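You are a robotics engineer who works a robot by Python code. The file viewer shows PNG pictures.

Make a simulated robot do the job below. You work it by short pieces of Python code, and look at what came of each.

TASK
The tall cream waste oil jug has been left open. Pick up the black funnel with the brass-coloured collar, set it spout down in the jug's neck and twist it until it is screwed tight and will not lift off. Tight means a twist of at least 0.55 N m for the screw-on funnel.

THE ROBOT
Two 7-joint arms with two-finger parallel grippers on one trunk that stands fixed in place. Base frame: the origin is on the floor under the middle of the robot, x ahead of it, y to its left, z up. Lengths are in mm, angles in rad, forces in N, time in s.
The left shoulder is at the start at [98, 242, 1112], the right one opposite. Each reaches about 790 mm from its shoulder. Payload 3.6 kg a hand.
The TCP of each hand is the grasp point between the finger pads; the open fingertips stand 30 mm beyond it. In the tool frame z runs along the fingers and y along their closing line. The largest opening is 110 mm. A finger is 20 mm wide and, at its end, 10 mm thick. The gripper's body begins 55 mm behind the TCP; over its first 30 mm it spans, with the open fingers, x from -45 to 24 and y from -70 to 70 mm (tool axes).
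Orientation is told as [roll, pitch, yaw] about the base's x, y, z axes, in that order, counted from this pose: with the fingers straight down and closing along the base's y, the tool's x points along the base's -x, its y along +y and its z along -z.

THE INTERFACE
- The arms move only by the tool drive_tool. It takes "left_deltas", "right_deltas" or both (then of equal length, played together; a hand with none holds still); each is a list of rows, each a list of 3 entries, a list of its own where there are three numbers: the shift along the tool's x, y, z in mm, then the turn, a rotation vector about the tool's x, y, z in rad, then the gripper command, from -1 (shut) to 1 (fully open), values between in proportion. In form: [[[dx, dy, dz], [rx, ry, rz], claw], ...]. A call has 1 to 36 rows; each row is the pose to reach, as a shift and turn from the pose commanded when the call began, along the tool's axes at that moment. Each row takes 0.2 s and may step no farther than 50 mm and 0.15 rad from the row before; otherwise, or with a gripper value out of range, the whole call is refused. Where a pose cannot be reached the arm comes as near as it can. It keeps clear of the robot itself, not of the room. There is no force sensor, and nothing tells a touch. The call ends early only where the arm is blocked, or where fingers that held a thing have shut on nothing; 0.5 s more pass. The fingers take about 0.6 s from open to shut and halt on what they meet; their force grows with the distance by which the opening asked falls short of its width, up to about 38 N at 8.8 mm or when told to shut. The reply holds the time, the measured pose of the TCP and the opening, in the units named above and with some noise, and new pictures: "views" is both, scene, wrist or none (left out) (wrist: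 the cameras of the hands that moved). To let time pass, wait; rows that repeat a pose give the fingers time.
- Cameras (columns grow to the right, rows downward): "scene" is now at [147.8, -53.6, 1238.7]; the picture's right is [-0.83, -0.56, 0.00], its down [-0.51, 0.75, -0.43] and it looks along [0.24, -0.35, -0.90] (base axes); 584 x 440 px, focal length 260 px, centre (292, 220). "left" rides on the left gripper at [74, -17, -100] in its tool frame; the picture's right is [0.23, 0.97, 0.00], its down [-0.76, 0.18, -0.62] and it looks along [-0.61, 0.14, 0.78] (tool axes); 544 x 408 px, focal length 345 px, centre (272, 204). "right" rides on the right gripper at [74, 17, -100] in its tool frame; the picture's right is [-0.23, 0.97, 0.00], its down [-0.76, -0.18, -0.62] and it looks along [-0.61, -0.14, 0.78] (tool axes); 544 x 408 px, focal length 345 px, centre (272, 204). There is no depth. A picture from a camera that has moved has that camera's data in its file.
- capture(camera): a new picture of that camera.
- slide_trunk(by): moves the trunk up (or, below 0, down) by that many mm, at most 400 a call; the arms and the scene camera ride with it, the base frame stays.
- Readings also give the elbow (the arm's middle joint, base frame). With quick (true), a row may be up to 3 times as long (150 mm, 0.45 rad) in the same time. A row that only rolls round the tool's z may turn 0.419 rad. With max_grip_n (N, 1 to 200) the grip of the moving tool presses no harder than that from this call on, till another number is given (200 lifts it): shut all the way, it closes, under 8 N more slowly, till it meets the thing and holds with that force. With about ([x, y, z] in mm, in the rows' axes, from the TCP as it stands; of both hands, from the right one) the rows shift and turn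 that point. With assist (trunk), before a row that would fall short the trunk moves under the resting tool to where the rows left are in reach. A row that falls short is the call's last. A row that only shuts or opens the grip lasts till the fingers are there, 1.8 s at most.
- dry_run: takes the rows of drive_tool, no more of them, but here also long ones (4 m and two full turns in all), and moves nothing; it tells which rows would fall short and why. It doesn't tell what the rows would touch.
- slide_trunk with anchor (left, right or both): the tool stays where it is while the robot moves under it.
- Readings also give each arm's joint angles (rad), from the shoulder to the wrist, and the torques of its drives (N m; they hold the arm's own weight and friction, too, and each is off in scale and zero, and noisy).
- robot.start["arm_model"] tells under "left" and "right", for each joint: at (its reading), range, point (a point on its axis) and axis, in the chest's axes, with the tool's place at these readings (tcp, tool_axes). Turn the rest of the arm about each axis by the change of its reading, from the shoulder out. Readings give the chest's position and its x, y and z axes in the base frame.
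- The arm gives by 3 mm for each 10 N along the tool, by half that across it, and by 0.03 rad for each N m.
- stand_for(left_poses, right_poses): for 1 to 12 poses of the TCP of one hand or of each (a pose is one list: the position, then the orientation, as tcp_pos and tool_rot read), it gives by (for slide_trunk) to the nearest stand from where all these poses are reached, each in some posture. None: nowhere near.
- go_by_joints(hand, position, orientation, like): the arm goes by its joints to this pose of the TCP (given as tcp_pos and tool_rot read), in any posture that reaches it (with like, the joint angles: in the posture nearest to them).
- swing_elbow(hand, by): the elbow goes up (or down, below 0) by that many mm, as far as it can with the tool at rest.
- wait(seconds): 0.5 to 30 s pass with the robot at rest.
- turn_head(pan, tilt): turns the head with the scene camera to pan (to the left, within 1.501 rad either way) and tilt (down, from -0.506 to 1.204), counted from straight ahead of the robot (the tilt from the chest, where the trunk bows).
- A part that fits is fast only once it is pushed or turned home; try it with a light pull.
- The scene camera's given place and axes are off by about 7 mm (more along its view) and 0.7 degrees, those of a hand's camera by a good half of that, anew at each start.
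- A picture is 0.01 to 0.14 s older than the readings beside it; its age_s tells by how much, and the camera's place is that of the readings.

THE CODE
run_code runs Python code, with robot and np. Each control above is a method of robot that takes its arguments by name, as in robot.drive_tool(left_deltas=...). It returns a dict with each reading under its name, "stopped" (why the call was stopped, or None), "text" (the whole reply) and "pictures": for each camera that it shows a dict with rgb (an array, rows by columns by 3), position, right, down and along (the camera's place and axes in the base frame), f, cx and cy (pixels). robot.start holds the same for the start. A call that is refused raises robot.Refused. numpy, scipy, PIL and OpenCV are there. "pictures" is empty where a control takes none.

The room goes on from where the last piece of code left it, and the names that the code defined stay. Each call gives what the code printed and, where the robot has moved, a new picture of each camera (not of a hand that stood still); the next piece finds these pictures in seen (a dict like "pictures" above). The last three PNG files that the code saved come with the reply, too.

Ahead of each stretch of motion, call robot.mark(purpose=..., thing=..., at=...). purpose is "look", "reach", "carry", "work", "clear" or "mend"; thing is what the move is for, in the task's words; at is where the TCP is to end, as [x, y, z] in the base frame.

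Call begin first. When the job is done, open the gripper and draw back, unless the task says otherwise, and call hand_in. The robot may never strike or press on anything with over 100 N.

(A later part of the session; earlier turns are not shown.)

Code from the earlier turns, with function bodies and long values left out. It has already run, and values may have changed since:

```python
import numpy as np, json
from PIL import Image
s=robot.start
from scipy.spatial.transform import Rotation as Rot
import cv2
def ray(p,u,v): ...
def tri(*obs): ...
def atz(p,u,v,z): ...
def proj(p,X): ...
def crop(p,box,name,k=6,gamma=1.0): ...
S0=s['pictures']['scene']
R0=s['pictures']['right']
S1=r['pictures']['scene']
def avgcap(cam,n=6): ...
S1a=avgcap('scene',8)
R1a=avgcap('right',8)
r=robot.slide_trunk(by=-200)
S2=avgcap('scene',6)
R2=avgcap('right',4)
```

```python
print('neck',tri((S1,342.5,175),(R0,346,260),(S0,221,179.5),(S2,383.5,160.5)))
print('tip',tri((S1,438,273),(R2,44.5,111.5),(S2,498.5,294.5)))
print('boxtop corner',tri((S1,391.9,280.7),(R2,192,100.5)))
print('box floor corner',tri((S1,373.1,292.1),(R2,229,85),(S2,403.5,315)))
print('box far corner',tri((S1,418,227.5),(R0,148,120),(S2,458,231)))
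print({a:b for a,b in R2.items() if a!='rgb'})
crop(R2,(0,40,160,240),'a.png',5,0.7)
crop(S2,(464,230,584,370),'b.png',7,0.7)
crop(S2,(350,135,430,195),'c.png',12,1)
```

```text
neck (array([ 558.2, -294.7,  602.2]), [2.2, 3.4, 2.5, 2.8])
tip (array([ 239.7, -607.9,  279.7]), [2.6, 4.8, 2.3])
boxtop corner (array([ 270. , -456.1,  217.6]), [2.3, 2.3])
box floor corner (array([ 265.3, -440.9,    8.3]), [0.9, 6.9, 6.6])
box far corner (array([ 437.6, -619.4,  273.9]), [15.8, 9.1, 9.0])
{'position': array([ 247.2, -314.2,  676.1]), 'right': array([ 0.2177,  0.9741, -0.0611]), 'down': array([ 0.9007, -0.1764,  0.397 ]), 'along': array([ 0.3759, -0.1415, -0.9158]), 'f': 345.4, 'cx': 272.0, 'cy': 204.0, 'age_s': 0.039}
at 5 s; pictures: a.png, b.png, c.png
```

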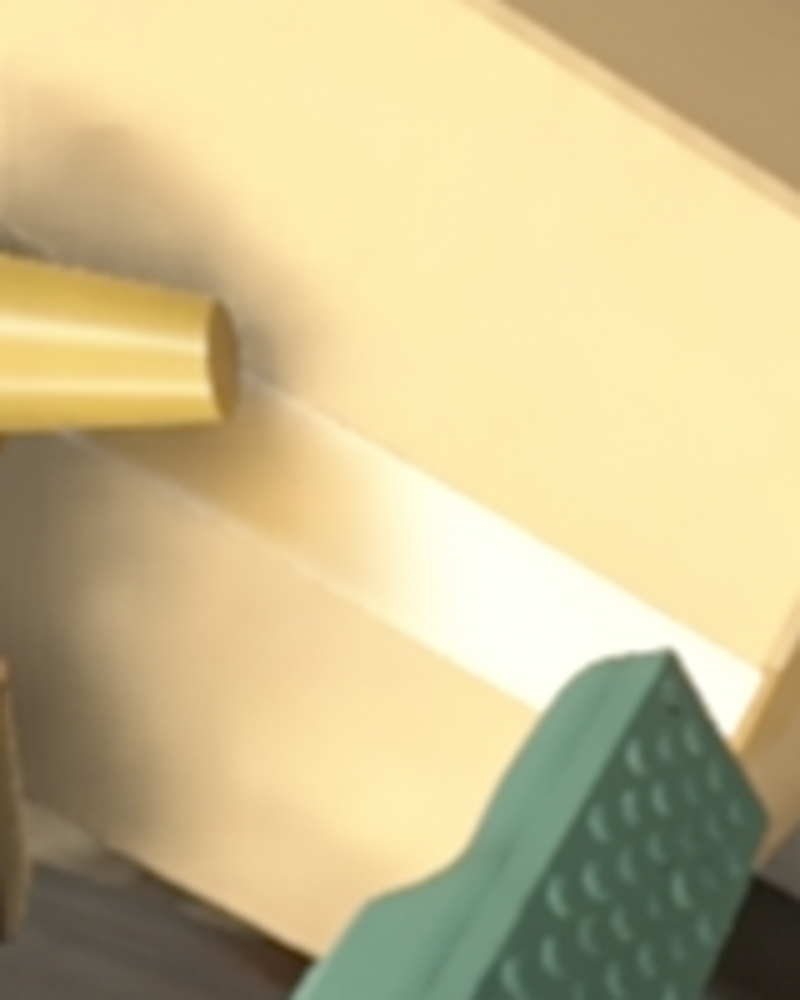

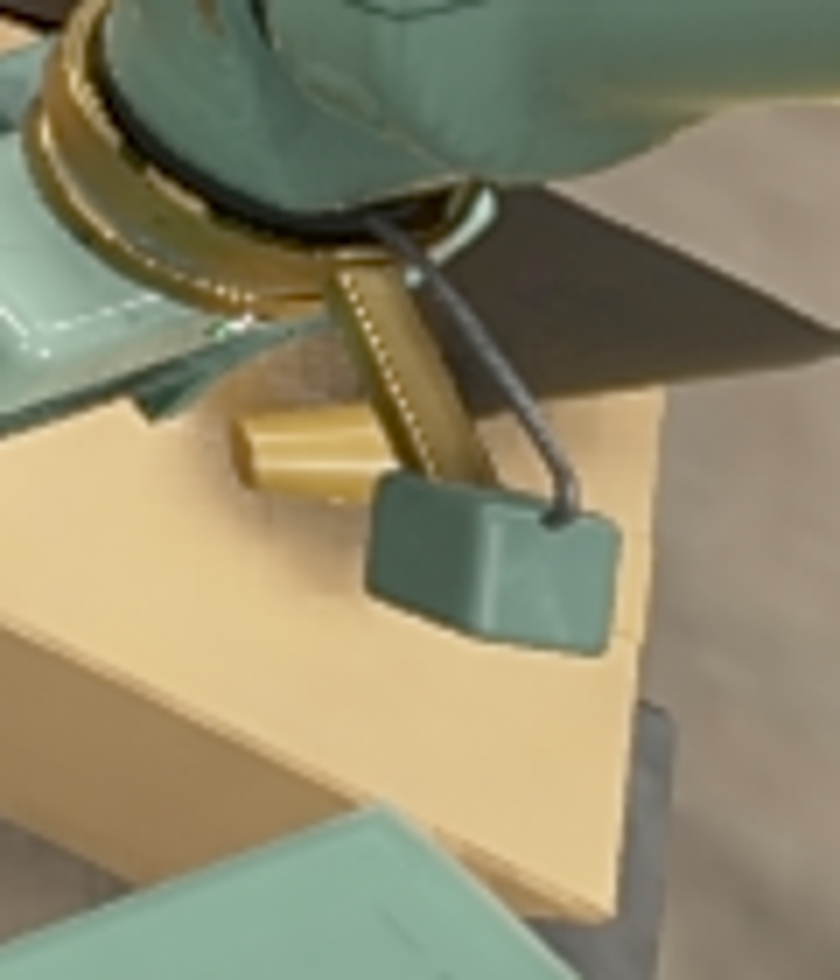

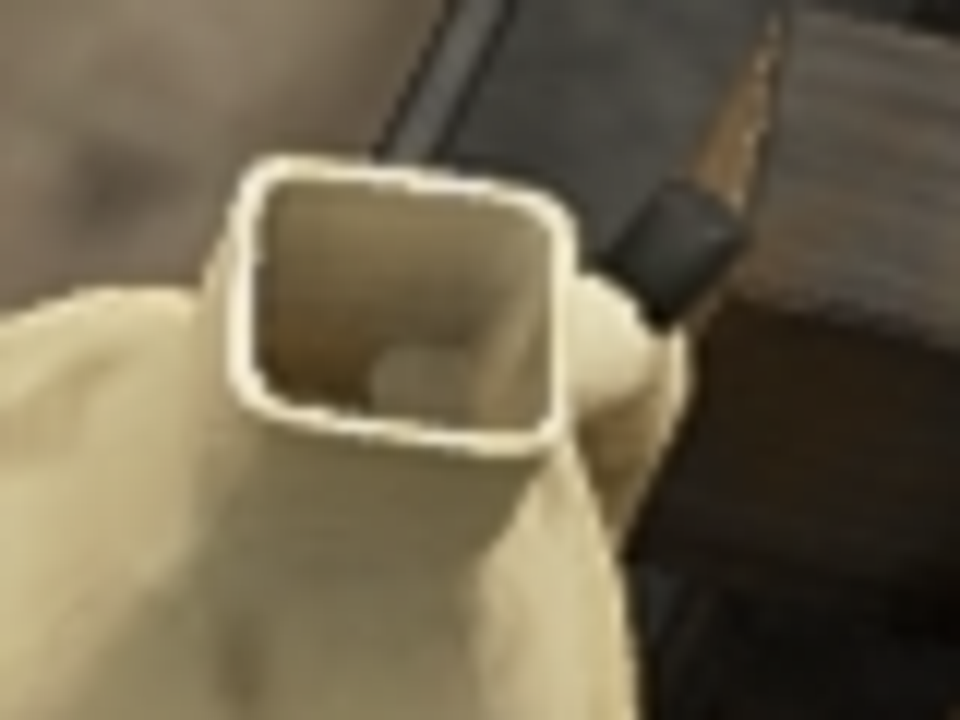

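```python
B0=np.diag([-1.,1,-1])
def rpy2R(o): return Rot.from_euler('xyz',o).as_matrix()@B0
def R2rpy(R): return Rot.from_matrix(R@B0).as_euler('xyz')
last=r
def pose(r,h='right'): return np.array(r[h+'_tcp_pos'],float), rpy2R(r[h+'_tool_rot'])
p,R=pose(last)
print(p+R@np.array([74,17,-100]), R@np.array([-0.61,-0.14,0.78]))
CAM={'right':dict(position=R.T@(R2['position']-p),right=R.T@R2['right'],down=R.T@R2['down'],along=R.T@R2['along'])}
print(CAM)
def vcam(p,R,h='right'):
    c=CAM[h];return dict(position=p+R@c['position'],right=R@c['right'],down=R@c['down'],along=R@c['along'],f=345.4,cx=272,cy=204)
def rows_from(p0,R0_,poses,claws):
    rows=[]
    for (p,R),c in zip(poses,claws):
        rows.append([[float(x) for x in R0_.T@(p-p0)],[float(x) for x in Rot.from_matrix(R0_.T@R).as_rotvec()],float(c)])
    return rows
def interp(p0,Ra,p1,Rb,step=30,astep=0.09,n=None,ease=True):
    rv=Rot.from_matrix(Ra.T@Rb).as_rotvec()
    if n is None: n=max(1,int(np.ceil(max(np.linalg.norm(p1-p0)/step,np.linalg.norm(rv)/astep))))
    out=[]
    for i in range(1,n+1):
        t=i/n
        if ease: t=0.5*t+0.5*(3*t*t-2*t**3)
        out.append((p0+t*(p1-p0),Ra@Rot.from_rotvec(rv*t).as_matrix()))
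    return out
AM=s['arm_model']
def fk(q,h='right',chest=None,full=False):
    m=AM[h];Rr=np.eye(3);t=np.zeros(3);pts=[];axs=[]
    for i in range(7):
        a=np.array(m['axis'][i]);a=a/np.linalg.norm(a);c=np.array(m['point'][i])
        pts.append(Rr@c+t);axs.append(Rr@a)
        Ri=Rot.from_rotvec(a*(q[i]-m['at'][i])).as_matrix()
        t=t+Rr@(c-Ri@c);Rr=Rr@Ri
    P=Rr@np.array(m['tcp'])+t;Rt=Rr@np.array(m['tool_axes']).T
    ch=chest or last
    C=np.array(ch['chest axes']).T;cp=np.array(ch['chest position'])
    if full: return cp+C@P,C@Rt,np.array(pts)@C.T+cp,np.array(axs)@C.T
    return cp+C@P,C@Rt
P_,R_=fk(last['right_joint angles']);print(P_,R2rpy(R_))
F=np.array([[240,-608,280],[217,-670,290],[351,-684,340],[213,-793,340]])
for pp,o in [([215,-600,540],[0,0.27,0.3]),([200,-620,540],[0,0.3,0.4]),([215,-660,520],[0,0.27,0.7]),([215,-680,500],[0,0.27,1.0]),([215,-690,480],[0,0.3,1.2])]:
    print(pp,o,proj(vcam(np.array(pp,float),rpy2R(o)),F).round().tolist())
```

```text
[ 246.52195123 -315.58919857  675.7102316 ] [ 0.37933238 -0.14158099 -0.91441882]
{'right': {'position': array([  73.44836091,   18.38616006, -100.56195801]), 'right': array([-0.2279876 ,  0.97365848, -0.00284953]), 'down': array([-0.76121116, -0.18007083, -0.62299158]), 'along': array([-0.60706279, -0.1399054 ,  0.78224929])}}
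[ 290.31405913 -330.79682186  559.72080382] [-0.0024554   0.27101778  0.00241613]
[215, -600, 540] [0, 0.27, 0.3] [[275.0, 126.0], [217.0, 100.0], [193.0, 236.0], [71.0, 90.0]]
[200, -620, 540] [0, 0.3, 0.4] [[290.0, 149.0], [236.0, 119.0], [198.0, 249.0], [96.0, 96.0]]
[215, -660, 520] [0, 0.27, 0.7] [[317.0, 151.0], [274.0, 104.0], [196.0, 228.0], [135.0, 32.0]]
[215, -680, 500] [0, 0.27, 1.0] [[316.0, 177.0], [290.0, 119.0], [173.0, 223.0], [171.0, 2.0]]
[215, -690, 480] [0, 0.3, 1.2] [[309.0, 203.0], [295.0, 140.0], [152.0, 224.0], [199.0, -5.0]]
at 5 s; pictures: none, as the robot has not moved
```

```python
cmd={'right':pose(last),'left':pose(last,'left')}
claw={'right':1.0,'left':1.0}
def brief(r,h='right'):
    print('stopped:',r['stopped'],'| t',r['clock'],'|',h,'pos',r[h+'_tcp_pos'],'rot',r[h+'_tool_rot'],'w',r[h+'_width'],'\n q',r[h+'_joint angles'],'\n tau',r[h+'_joint torques'],'elbow',r[h+'_elbow'],'chest',r['chest position'])
def play(poses,claws=None,h='right',dry=False,**kw):
    global last
    if claws is None: claws=[claw[h]]*len(poses)
    rows=rows_from(*cmd[h],poses,claws)
    if dry:
        r=robot.dry_run(**{h+'_deltas':rows});print(r['text']);return r
    r=robot.drive_tool(**{h+'_deltas':rows},**kw);last=r
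    cmd[h]=poses[-1] if not r['stopped'] else pose(r,h);claw[h]=claws[-1]
    brief(r,h);return r
tgt=(np.array([205.,-630,530]),rpy2R([0,0.25,0.5]))
ps=interp(*cmd['right'],*tgt)
d=play(ps,dry=True);print(d.keys())
```

```text
every row is in reach
dict_keys(['stopped', 'text', 'every row is in reach', 'pictures'])
at 5 s; pictures: scene
```

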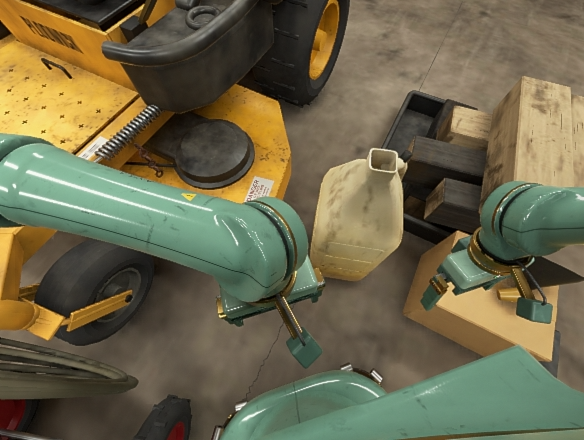

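```python
robot.mark(purpose="reach",thing="black funnel with the brass-coloured collar",at=[205,-630,530])
r=play(ps)
S3=avgcap('scene',6);R3=avgcap('right',4)
crop(R3,(0,0,544,408),'a.png',2,0.7)
crop(S3,(464,230,584,370),'b.png',7,0.7)
```

```text
stopped: None | t 7.2 | right pos [204.6, -629.5, 527.8] rot [0.005, 0.242, 0.5] w 109.9 
 q [0.253, 1.953, -1.246, 1.803, 1.827, -0.337, -0.489] 
 tau [2.1, 14.73, 0.37, -2.14, -0.09, -0.13, -0.1] elbow [219.9, -538.2, 993.7] chest [171.0, 1.1, 916.3]
at 7 s; pictures: scene, right, a.png, b.png
```

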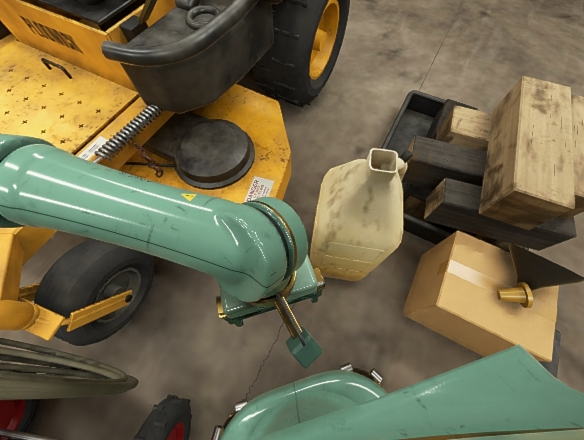

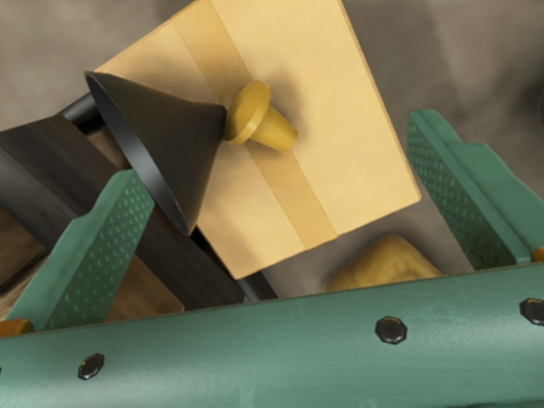

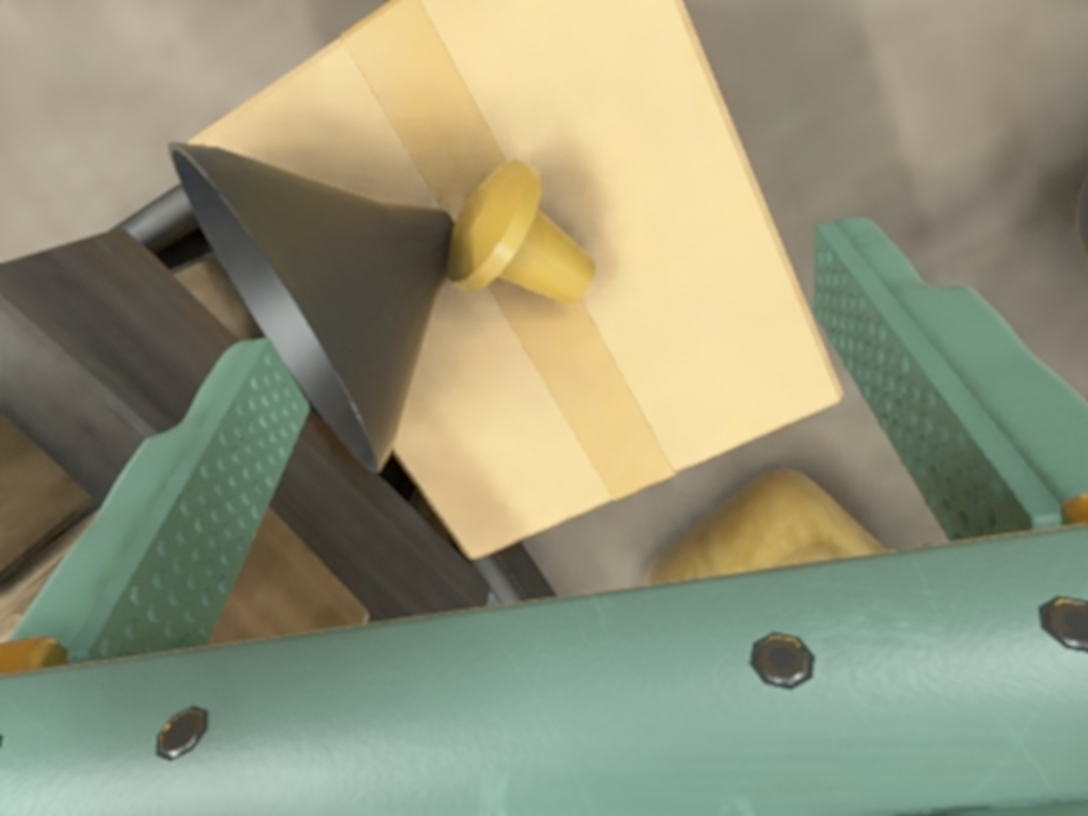

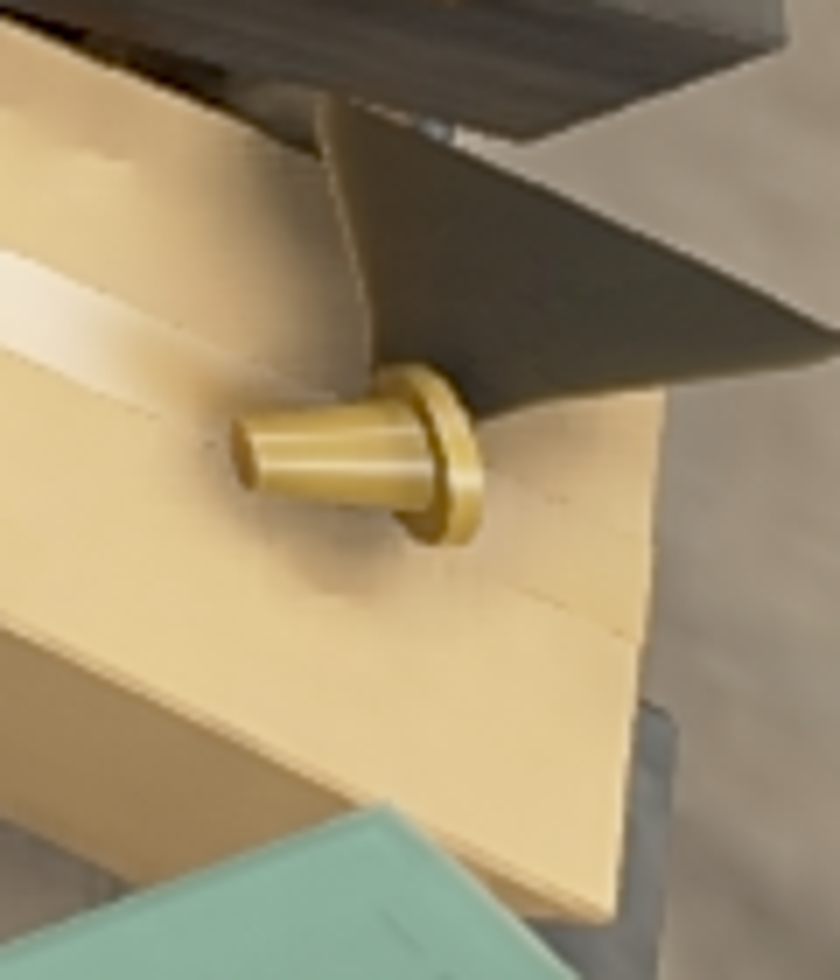

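```python
crop(R3,(200,65,310,165),'a.png',10,1.3)
crop(R3,(70,55,250,250),'b.png',5,0.55)
crop(S3,(490,270,550,320),'c.png',16,1)
print('box corners',tri((S3,458,230.5),(R3,236,279.5)),tri((S3,551.5,361),(S2,551.5,361),(R3,330,-20))[1],tri((S1,391.9,280.7),(R2,192,100.5),(R3,420,199)))
```

```text
box corners (array([ 447.9, -621.1,  264.9]), [4.5, 4.5]) [11.9, 12.2, 24.1] (array([ 269.2, -440.9,  260.9]), [5.9, 1.3, 5.0])
at 7 s; pictures: a.png, b.png, c.png
```

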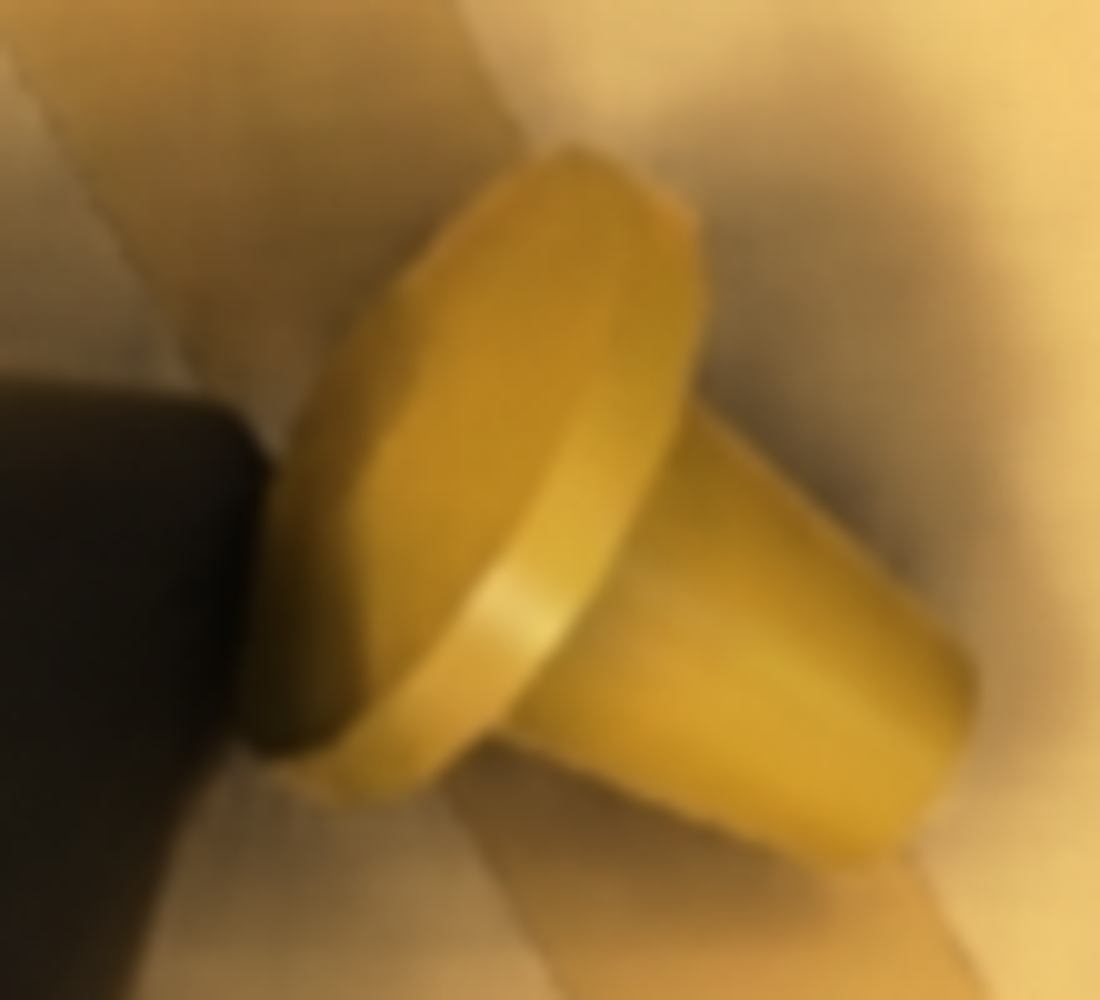

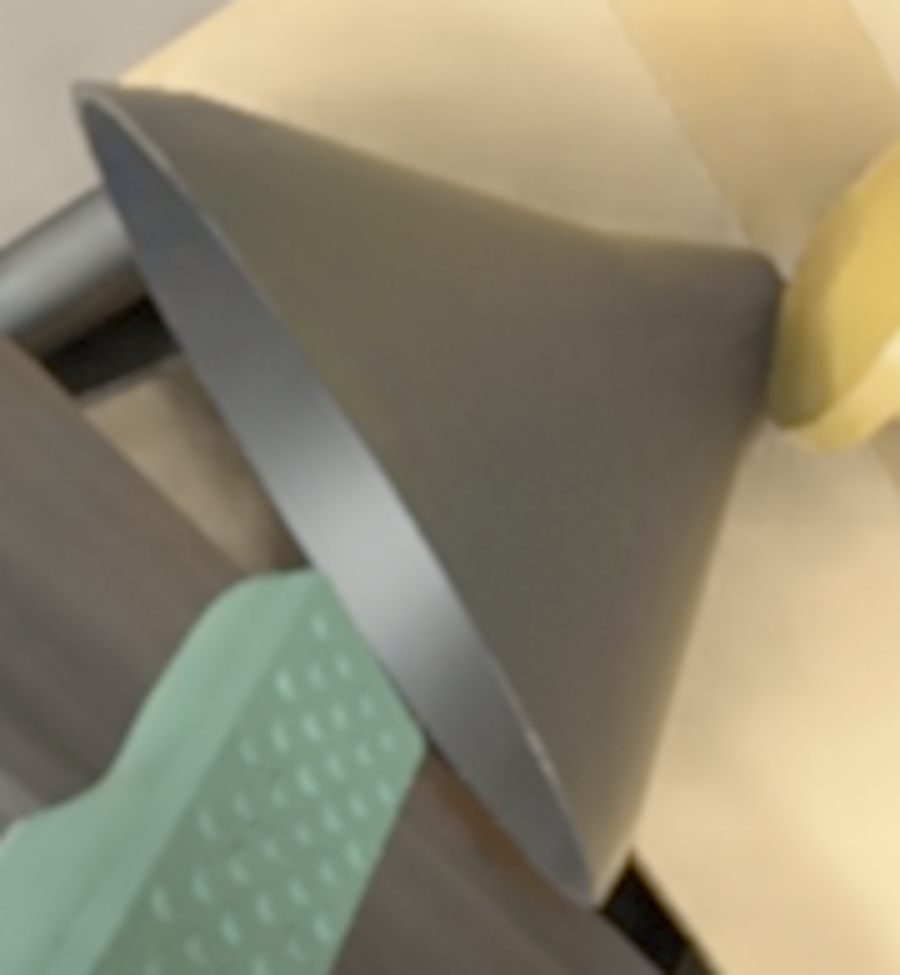

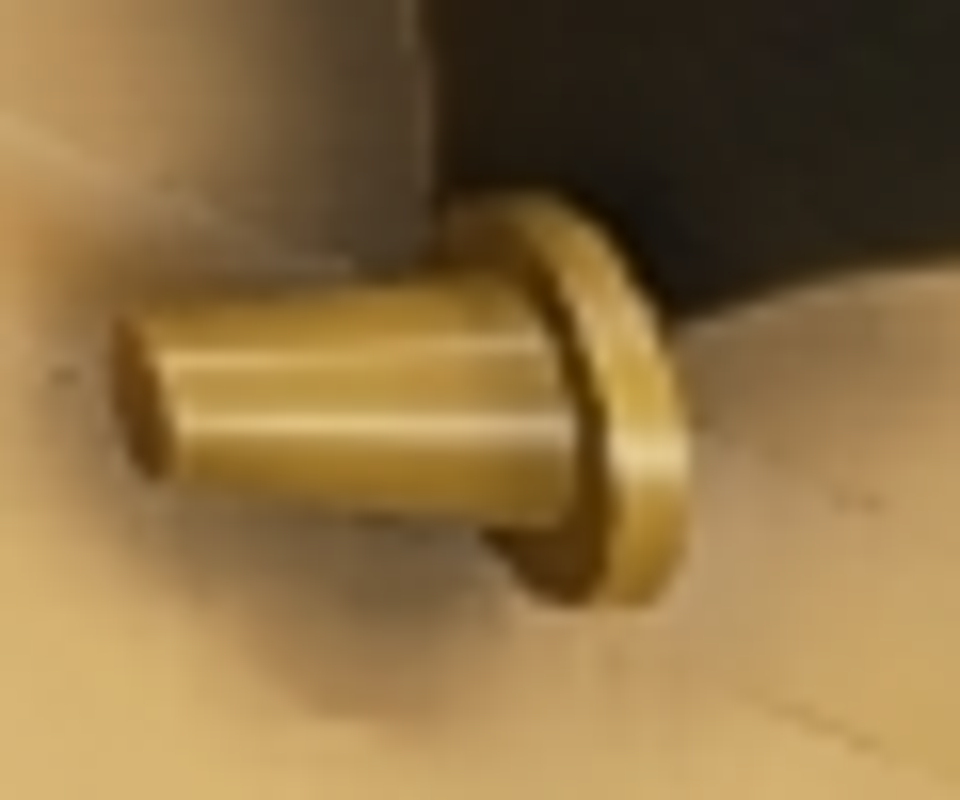

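```python
from scipy.optimize import least_squares
from scipy.spatial import ConvexHull
def axis(az,el): return np.array([np.cos(el)*np.cos(az),np.cos(el)*np.sin(az),np.sin(el)])
def circ(c,a,r,n=120):
    u=np.cross(a,[0.1,0.2,1.]);u/=np.linalg.norm(u);v=np.cross(a,u);t=np.linspace(0,2*np.pi,n,endpoint=False)
    return c+r*(np.outer(np.cos(t),u)+np.outer(np.sin(t),v))
def dpoly(poly,pts):
    A=poly;B=np.roll(poly,-1,0);out=[]
    for q in pts:
        t=np.clip(((q-A)*(B-A)).sum(1)/(((B-A)**2).sum(1)+1e-12),0,1)
        d=np.linalg.norm(A+t[:,None]*(B-A)-q,axis=1).min()
        ins=cv2.pointPolygonTest(poly.astype(np.float32),(float(q[0]),float(q[1])),False)
        out.append(-d if ins>0 else d)
    return np.array(out)
def hull(p,*cs):
    P=proj(p,np.vstack(cs));return P[ConvexHull(P).vertices]
def cv(pts,o,k): return np.array(pts,float)/k+np.array(o)
# brass
r3_top=cv([(575,147),(500,180),(410,268),(320,380),(270,490),(243,650),(240,720),(280,757),(350,730),(430,660),(510,545),(575,420),(615,290),(620,200)],(200,65),10)
r3_col=cv([(660,185),(700,230),(708,300),(690,400),(630,530),(560,645),(470,750),(390,803),(310,795)],(200,65),10)
r3_sp=cv([(720,418),(830,520),(950,635),(980,690),(950,780),(890,855),(840,868),(700,815),(520,740)],(200,65),10)
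s3_col=cv([(445,215),(520,188),(590,220),(660,330),(692,450),(680,560),(640,605),(570,606),(510,570)],(490,270),16)
s3_sp=cv([(140,312),(300,290),(440,272),(108,350),(120,430),(155,480),(300,500),(450,522)],(490,270),16)
r2_sp=cv([(10,256),(110,276),(215,297),(238,360),(222,420),(110,428),(10,432)],(0,40),5)
s1_sp=cv([(160,590),(330,560),(145,620),(165,680),(330,698)],(425,220),12)
s1_col=cv([(360,513),(400,545),(430,620),(415,725),(380,742)],(425,220),12)
def brass(x):
    c=x[:3];a=axis(x[3],x[4]);rc,th,r1,r2,L=x[5:10]
    return circ(c-a*th/2,a,rc),circ(c+a*th/2,a,rc),circ(c+a*th/2,a,r1),circ(c+a*(th/2+L),a,r2)
def res(x):
    T,Bm,A,E=brass(x);o=x[10:12]
    return np.concatenate([dpoly(proj(R3,T),r3_top),dpoly(hull(R3,T,Bm),r3_col),dpoly(hull(R3,A,E),r3_sp),dpoly(hull(R2,A,E),r2_sp),
      dpoly(hull(S3,T,Bm),s3_col+o),dpoly(hull(S3,A,E),s3_sp+o),dpoly(hull(S1a,T,Bm),s1_col+o),dpoly(hull(S1a,A,E),s1_sp+o),o/6])
f=least_squares(res,[217,-670,295,1.2,-0.2,32,10,20,12,55,0,0],x_scale=[1,1,1,.02,.02,1,1,1,1,1,1,1]);xb=f.x;print(xb.round(2),np.abs(f.fun).mean())
r3_rim=cv([(75,90),(100,175),(160,310),(240,460),(310,565),(430,735),(500,820),(560,885),(592,905),(585,850),(540,735),(460,600),(360,430),(260,280),(170,160),(115,102)],(70,55),5)
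r3_cone=cv([(220,103),(400,168),(580,230),(730,490),(690,640),(645,810)],(70,55),5)
r3_low=cv([(630,238),(690,245),(750,252),(780,285),(750,445),(765,415)],(70,55),5)
r3_up=cv([(130,88),(185,93),(610,875),(628,850)],(70,55),5)
s3_rim=cv([(320,92),(460,148),(600,215),(750,288),(835,335)],(464,230),7)
s3_cone=cv([(330,170),(365,290),(600,395),(780,372)],(464,230),7)
s1_rim=cv([(280,170),(570,320),(700,392),(865,485)],(425,220),12)
s1_cone=cv([(290,280),(325,440),(560,552),(780,513)],(425,220),12)
def cone(x):
    c=x[:3];a=axis(x[3],x[4]);r0,h1,r1,h2,r2,h3,r3=x[5:12]
    return circ(c,a,r0),circ(c+a*h1,a,r1),circ(c+a*h2,a,r2),circ(c+a*h3,a,r3)
def res2(x):
    A,B,C,D=cone(x);o=xb[10:12]
    return np.concatenate([dpoly(proj(R3,A),r3_rim),dpoly(hull(R3,A,B),r3_up),dpoly(hull(R3,B,C),r3_cone),dpoly(hull(R3,C,D),r3_low),
      dpoly(proj(R3,B),cv([(195,95),(637,830)],(70,55),5)),dpoly(proj(R3,C),cv([(600,236),(738,465)],(70,55),5)),
      dpoly(hull(S3,A,B),s3_rim+o),dpoly(hull(S3,B,C),s3_cone+o),dpoly(hull(S1a,A,B),s1_rim+o),dpoly(hull(S1a,B,C),s1_cone+o)])
f=least_squares(res2,[280,-740,345,2.2,-0.4,85,12,78,70,30,95,16],x_scale=[1,1,1,.02,.02,1,1,1,1,1,1,1]);xc=f.x;print(xc.round(2),np.abs(f.fun).mean())
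print('lowest brass',[c[:,2].min().round(1) for c in brass(xb)],'lowest cone',[c[:,2].min().round(1) for c in cone(xc)])
print('cone end',cone(xc)[3].mean(0),'collar top',brass(xb)[0].mean(0),'tip',brass(xb)[3].mean(0))
print('angle',np.degrees(np.arccos(axis(*xb[3:5])@axis(*xc[3:5]))))
```

```text
[ 2.2674e+02 -6.6166e+02  3.0115e+02  1.2200e+00 -3.6000e-01  3.3080e+01
  9.5700e+00  2.0920e+01  1.3670e+01  5.2680e+01 -1.6000e-01 -3.1500e+00] 0.5130706991442078
[ 2.9277e+02 -7.4543e+02  3.2498e+02  2.2900e+00 -3.8000e-01  8.7010e+01
  1.5630e+01  7.8130e+01  6.6630e+01  2.5980e+01  9.1870e+01  1.0080e+01] 1.013283027449789
lowest brass [np.float64(271.9), np.float64(268.5), np.float64(279.9), np.float64(268.2)] lowest cone [np.float64(244.3), np.float64(246.7), np.float64(276.0), np.float64(281.3)]
cone end [ 236.79169615 -681.20659534  290.60487343] collar top [ 225.21303005 -665.86871379  302.83449162] tip [ 245.09469655 -611.0905981   280.94691276]
angle 56.4878692312369
at 7 s; pictures: none, as the robot has not moved
```

```python
R3b=avgcap('right',12)
crop(R3b,(190,75,280,155),'a.png',12,0.45)
def overlay(p,curves,box,name,k=6,gamma=0.7):
    im=(255*(p['rgb']/255.)**gamma).astype(np.uint8)
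    c=Image.fromarray(im).crop(box);c=np.array(c.resize((c.width*k,c.height*k),Image.BICUBIC))
    cols=[(255,0,0),(0,200,0),(0,0,255),(255,0,255),(0,200,200)]
    for i,C in enumerate(curves):
        P=(proj(p,np.atleast_2d(C))-np.array(box[:2]))*k
        if len(P)==1: cv2.drawMarker(c,tuple(P[0].round().astype(int).tolist()),cols[i%5],cv2.MARKER_CROSS,14,1)
        else: cv2.polylines(c,[P.round().astype(np.int32)],True,cols[i%5],1,cv2.LINE_AA)
    Image.fromarray(c).save(name)
overlay(R3b,list(brass(xb))+list(cone(xc)),(70,55,310,250),'b.png',5)
overlay(S3,list(brass(xb))+list(cone(xc)),(484,230,584,320),'c.png',10)
```

```text
at 7 s; pictures: a.png, b.png, c.png
```

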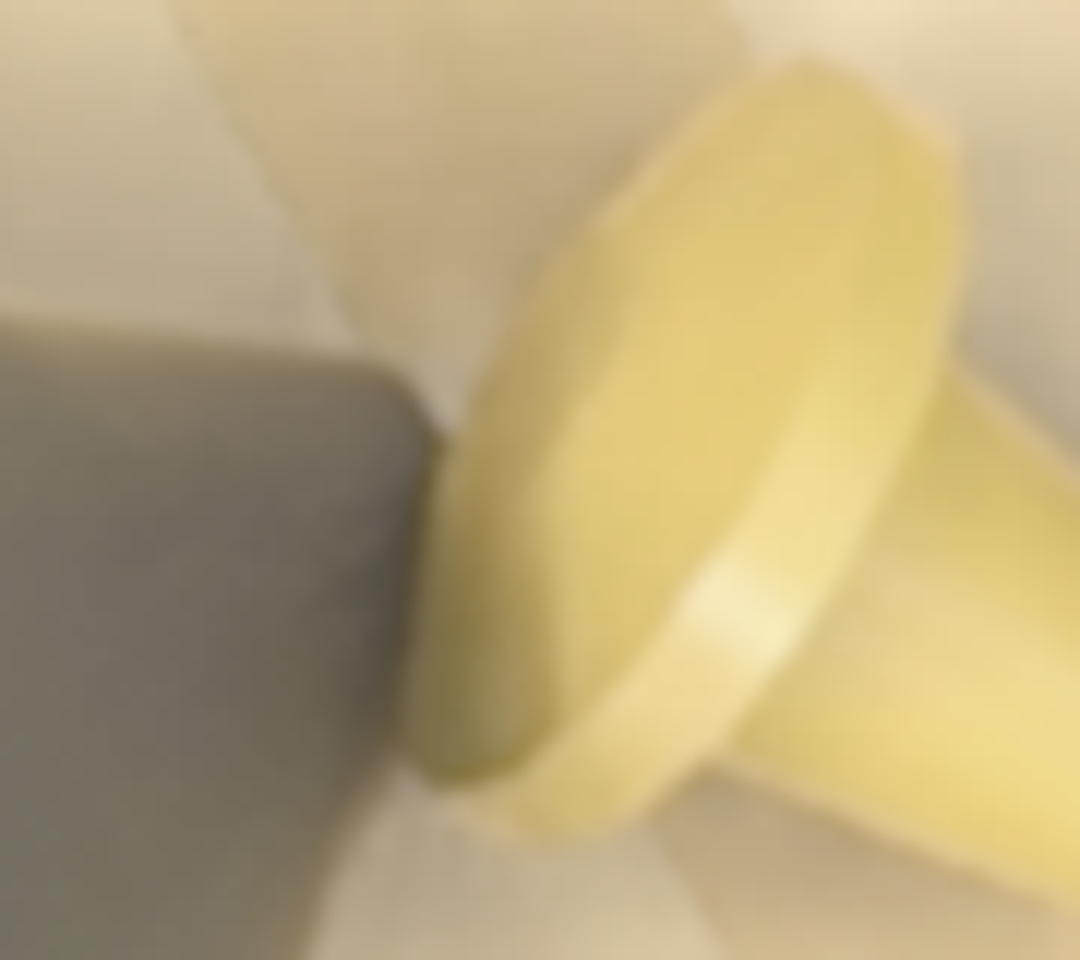

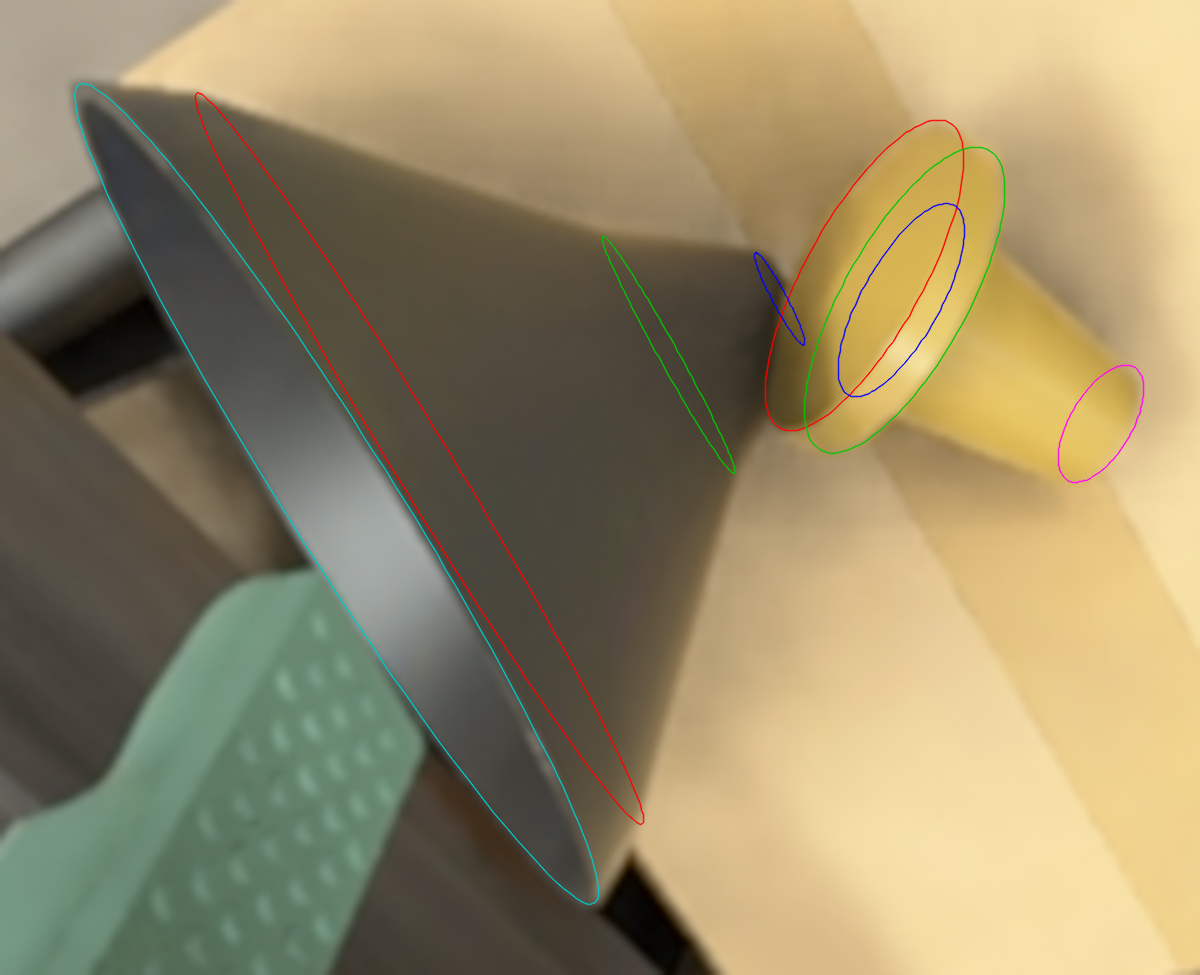

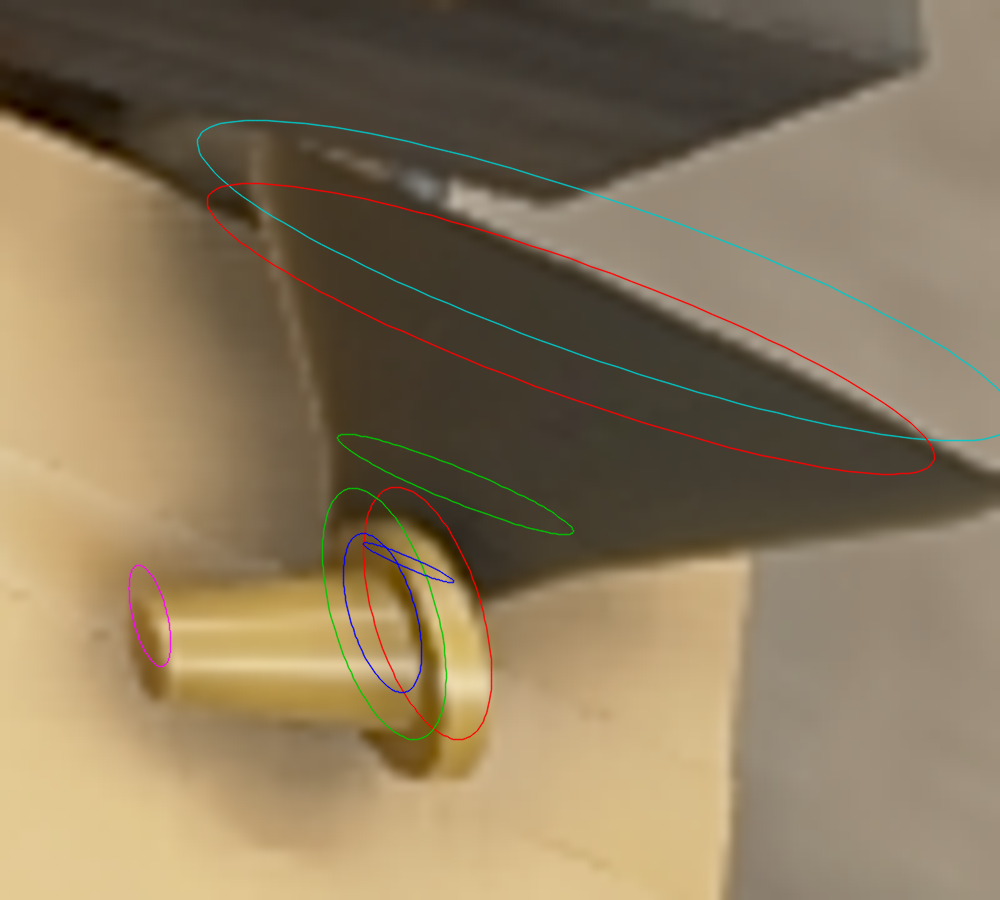

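```python
f=least_squares(res2,[280,-740,335,2.3,-0.75,88,12,78,70,28,95,12],x_scale=[1,1,1,.02,.02,1,1,1,1,1,1,1]);xc=f.x;print(xc.round(2).tolist(),np.abs(f.fun).mean())
print('lowest cone',[c[c[:,2].argmin()].round(1) for c in cone(xc)])
print('cone end',cone(xc)[3].mean(0))
print('angle',np.degrees(np.arccos(axis(*xb[3:5])@axis(*xc[3:5]))))
overlay(R3b,list(brass(xb))+list(cone(xc)),(70,55,310,250),'b.png',5)
S3c=dict(S3);S3c['cx']=292-xb[10];S3c['cy']=220-xb[11]
overlay(S3c,list(brass(xb))+list(cone(xc)),(484,230,584,320),'c.png',10)
overlay(R1a,list(brass(xb))+list(cone(xc)),(0,0,120,110),'a.png',8)
print([atz(R3,u,v,267) for u,v in [(236,279.5),(420,199),(95,70),(197,227),(195,0)]])
```

```text
[292.21, -745.98, 335.7, 2.26, -0.62, 84.6, 14.4, 77.63, 71.0, 27.1, 97.65, 12.33] 0.36132371561428855
lowest cone [array([ 322.2, -785.4,  267.1]), array([ 312.3, -773.1,  264.3]), array([ 265.1, -714.2,  272.2]), array([ 246.1, -690.6,  268.6])]
cone end [ 241.77330355 -684.88960078  278.60119212]
angle 53.761130067918685
[array([ 451.3, -623.3,  267. ]), array([ 272.4, -444.4,  267. ]), array([ 235.9, -825.9,  267. ]), array([ 387.8, -688.8,  267. ]), array([ 145.5, -735.9,  267. ])]
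at 7 s; pictures: b.png, c.png, a.png
```

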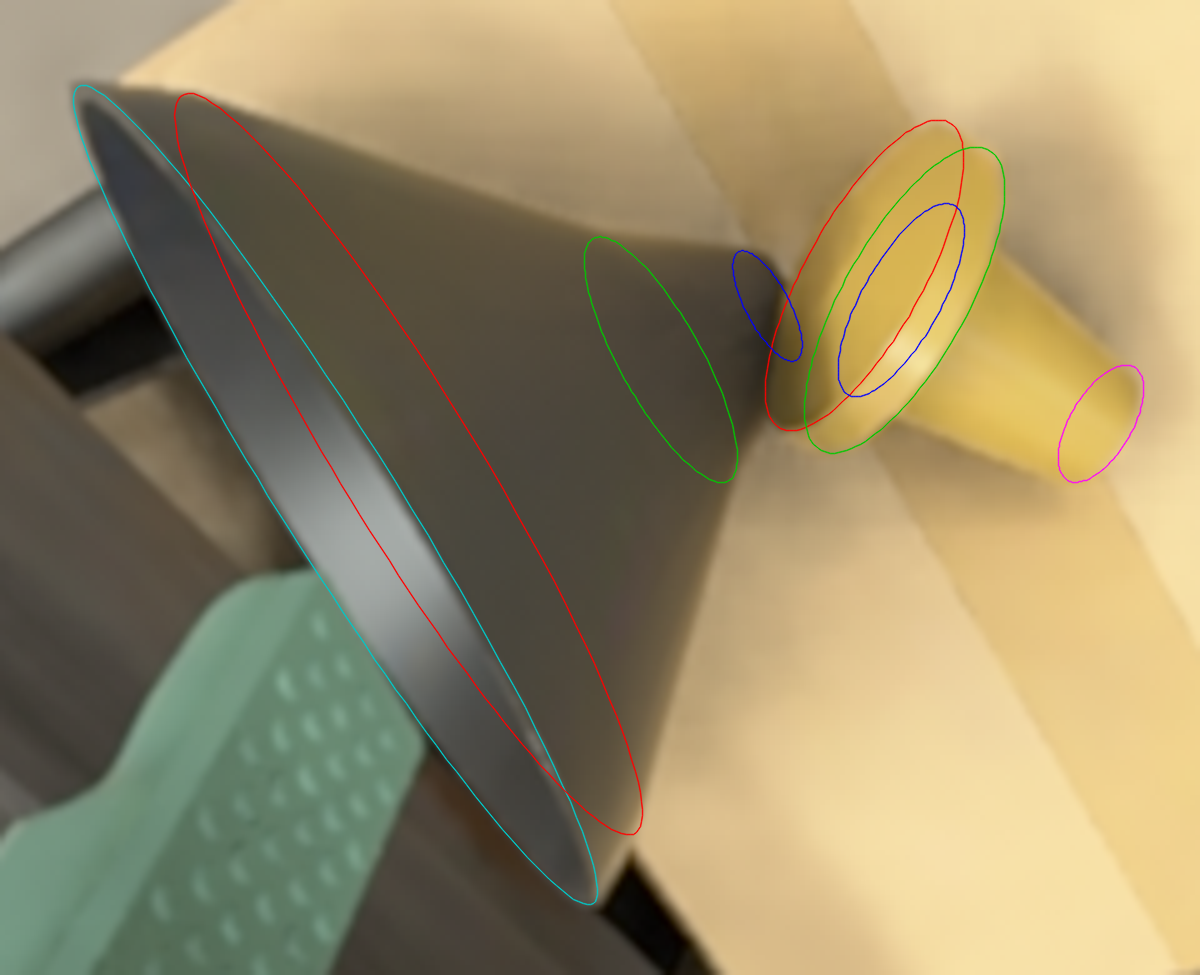

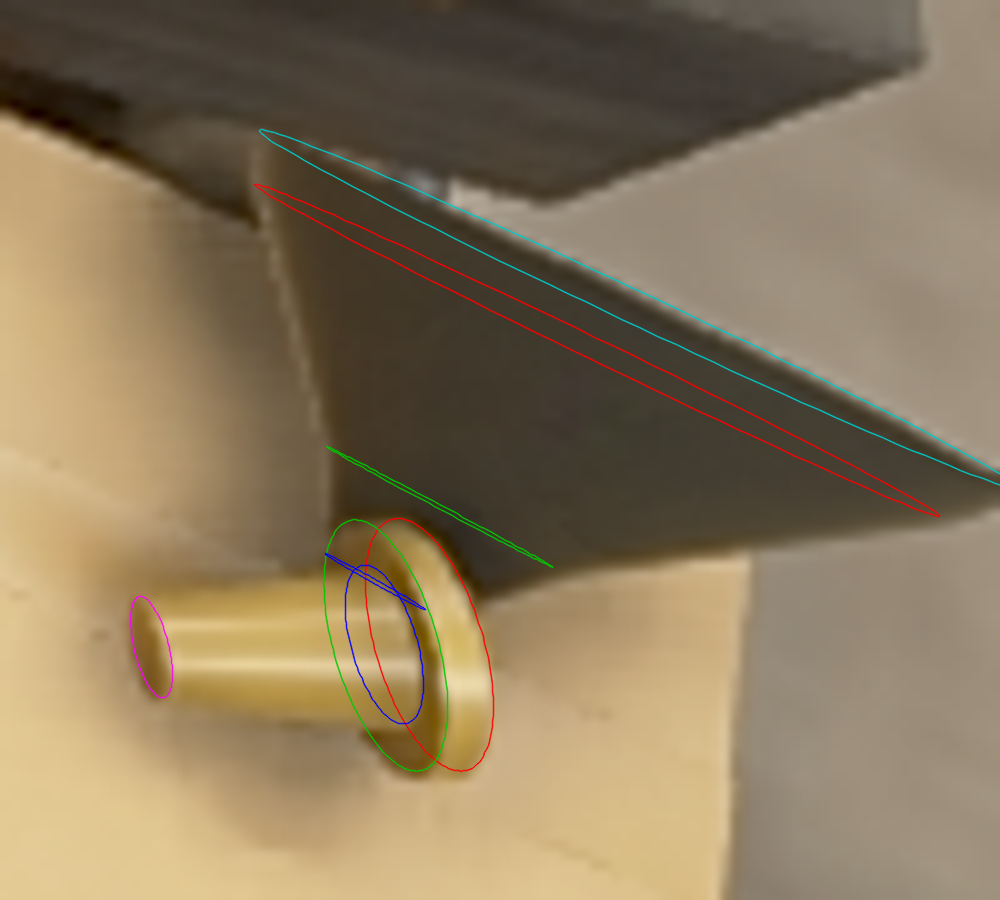

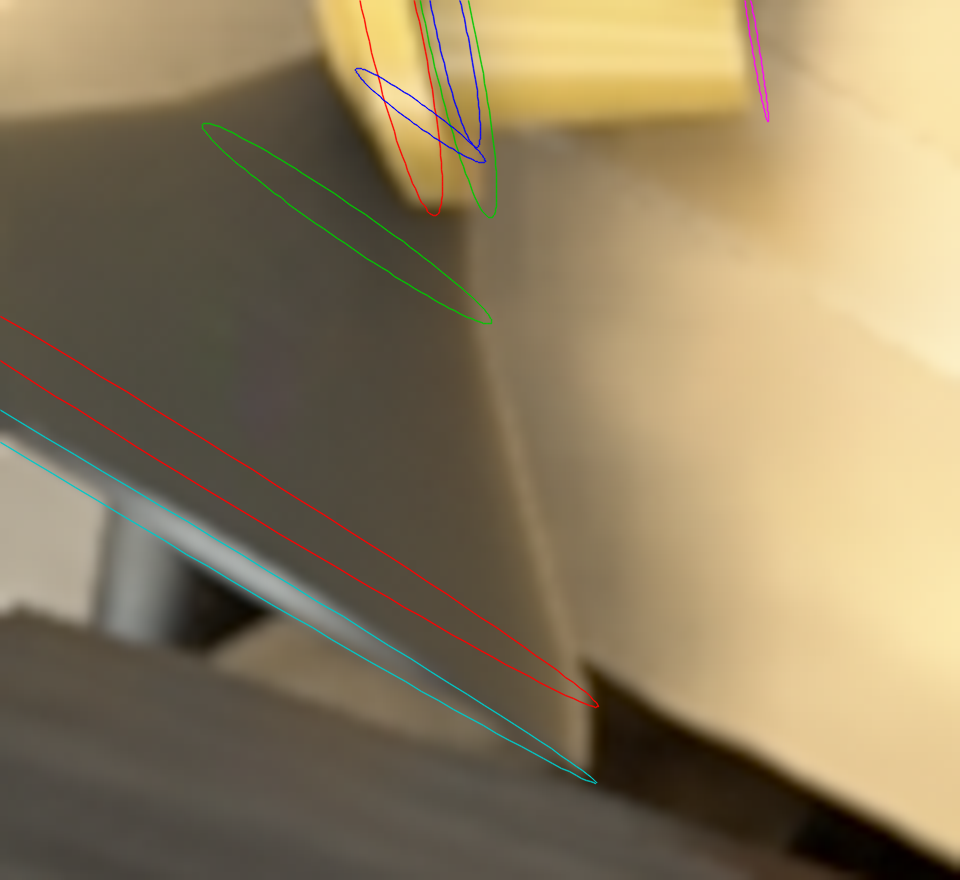

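```python
robot.mark(purpose="look",thing="black funnel with the brass-coloured collar",at=[205,-630,530])
r=robot.turn_head(pan=0.7,tilt=0.75);last=r
S4=r['pictures']['scene'];print(r['head pan, tilt'],{a:b for a,b in S4.items() if a!='rgb'})
crop(S4,(0,0,584,440),'a.png',2,0.8)
```

```text
[0.7, 0.75] {'position': array([ 298.2,   56.9, 1055.5]), 'right': array([ 6.436e-01, -7.654e-01, -7.000e-04]), 'down': array([-0.5225, -0.4387, -0.7311]), 'along': array([ 0.5593,  0.4709, -0.6823]), 'f': 260.5, 'cx': 292.0, 'cy': 220.0, 'age_s': 0.032}
at 9 s; pictures: scene, a.png
```

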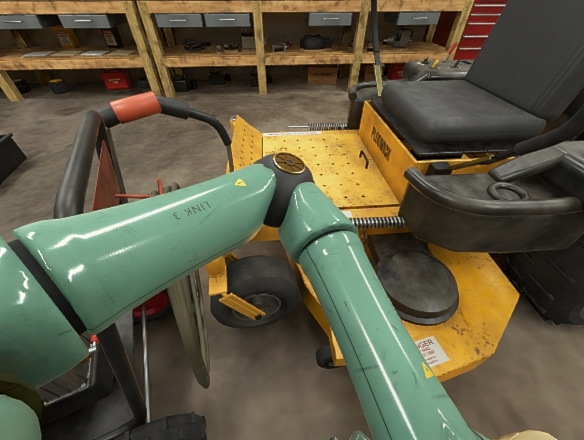

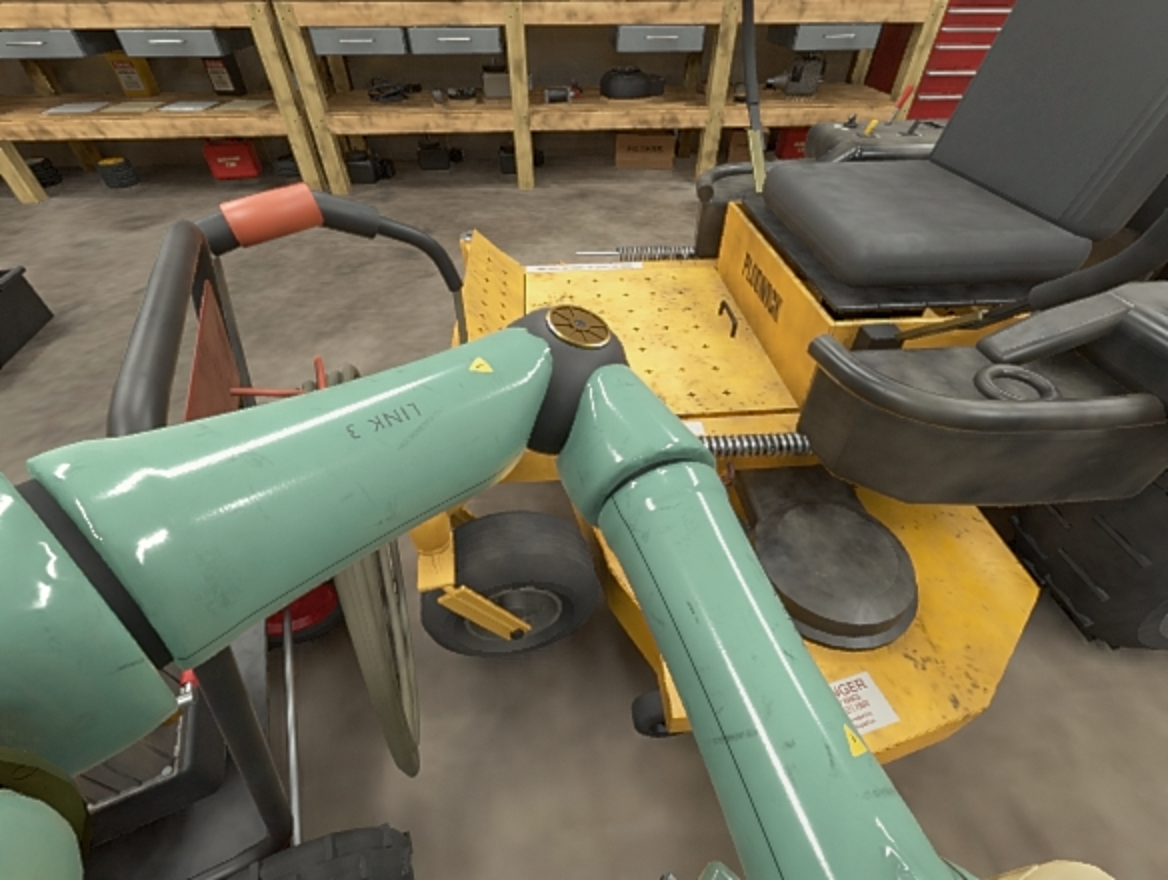

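```python
r=robot.turn_head(pan=-1.1,tilt=0.85);last=r
S5=avgcap('scene',8);print(r['head pan, tilt'],{a:b for a,b in S5.items() if a!='rgb'})
crop(S5,(0,0,584,440),'a.png',2,0.8)
u,v=proj(S5,[250,-700,300]).astype(int);crop(S5,(u-50,v-45,u+50,v+45),'b.png',10,0.7);print(u,v)
```

```text
[-1.098, 0.85] {'position': array([ 268.3,  -74.7, 1046.9]), 'right': array([-8.902e-01, -4.556e-01,  5.000e-04]), 'down': array([-0.3428,  0.6691, -0.6594]), 'along': array([ 0.3001, -0.5872, -0.7518]), 'f': 260.5, 'cx': 292.0, 'cy': 220.0, 'age_s': 0.031}
376 242
at 11 s; pictures: scene, a.png, b.png
```

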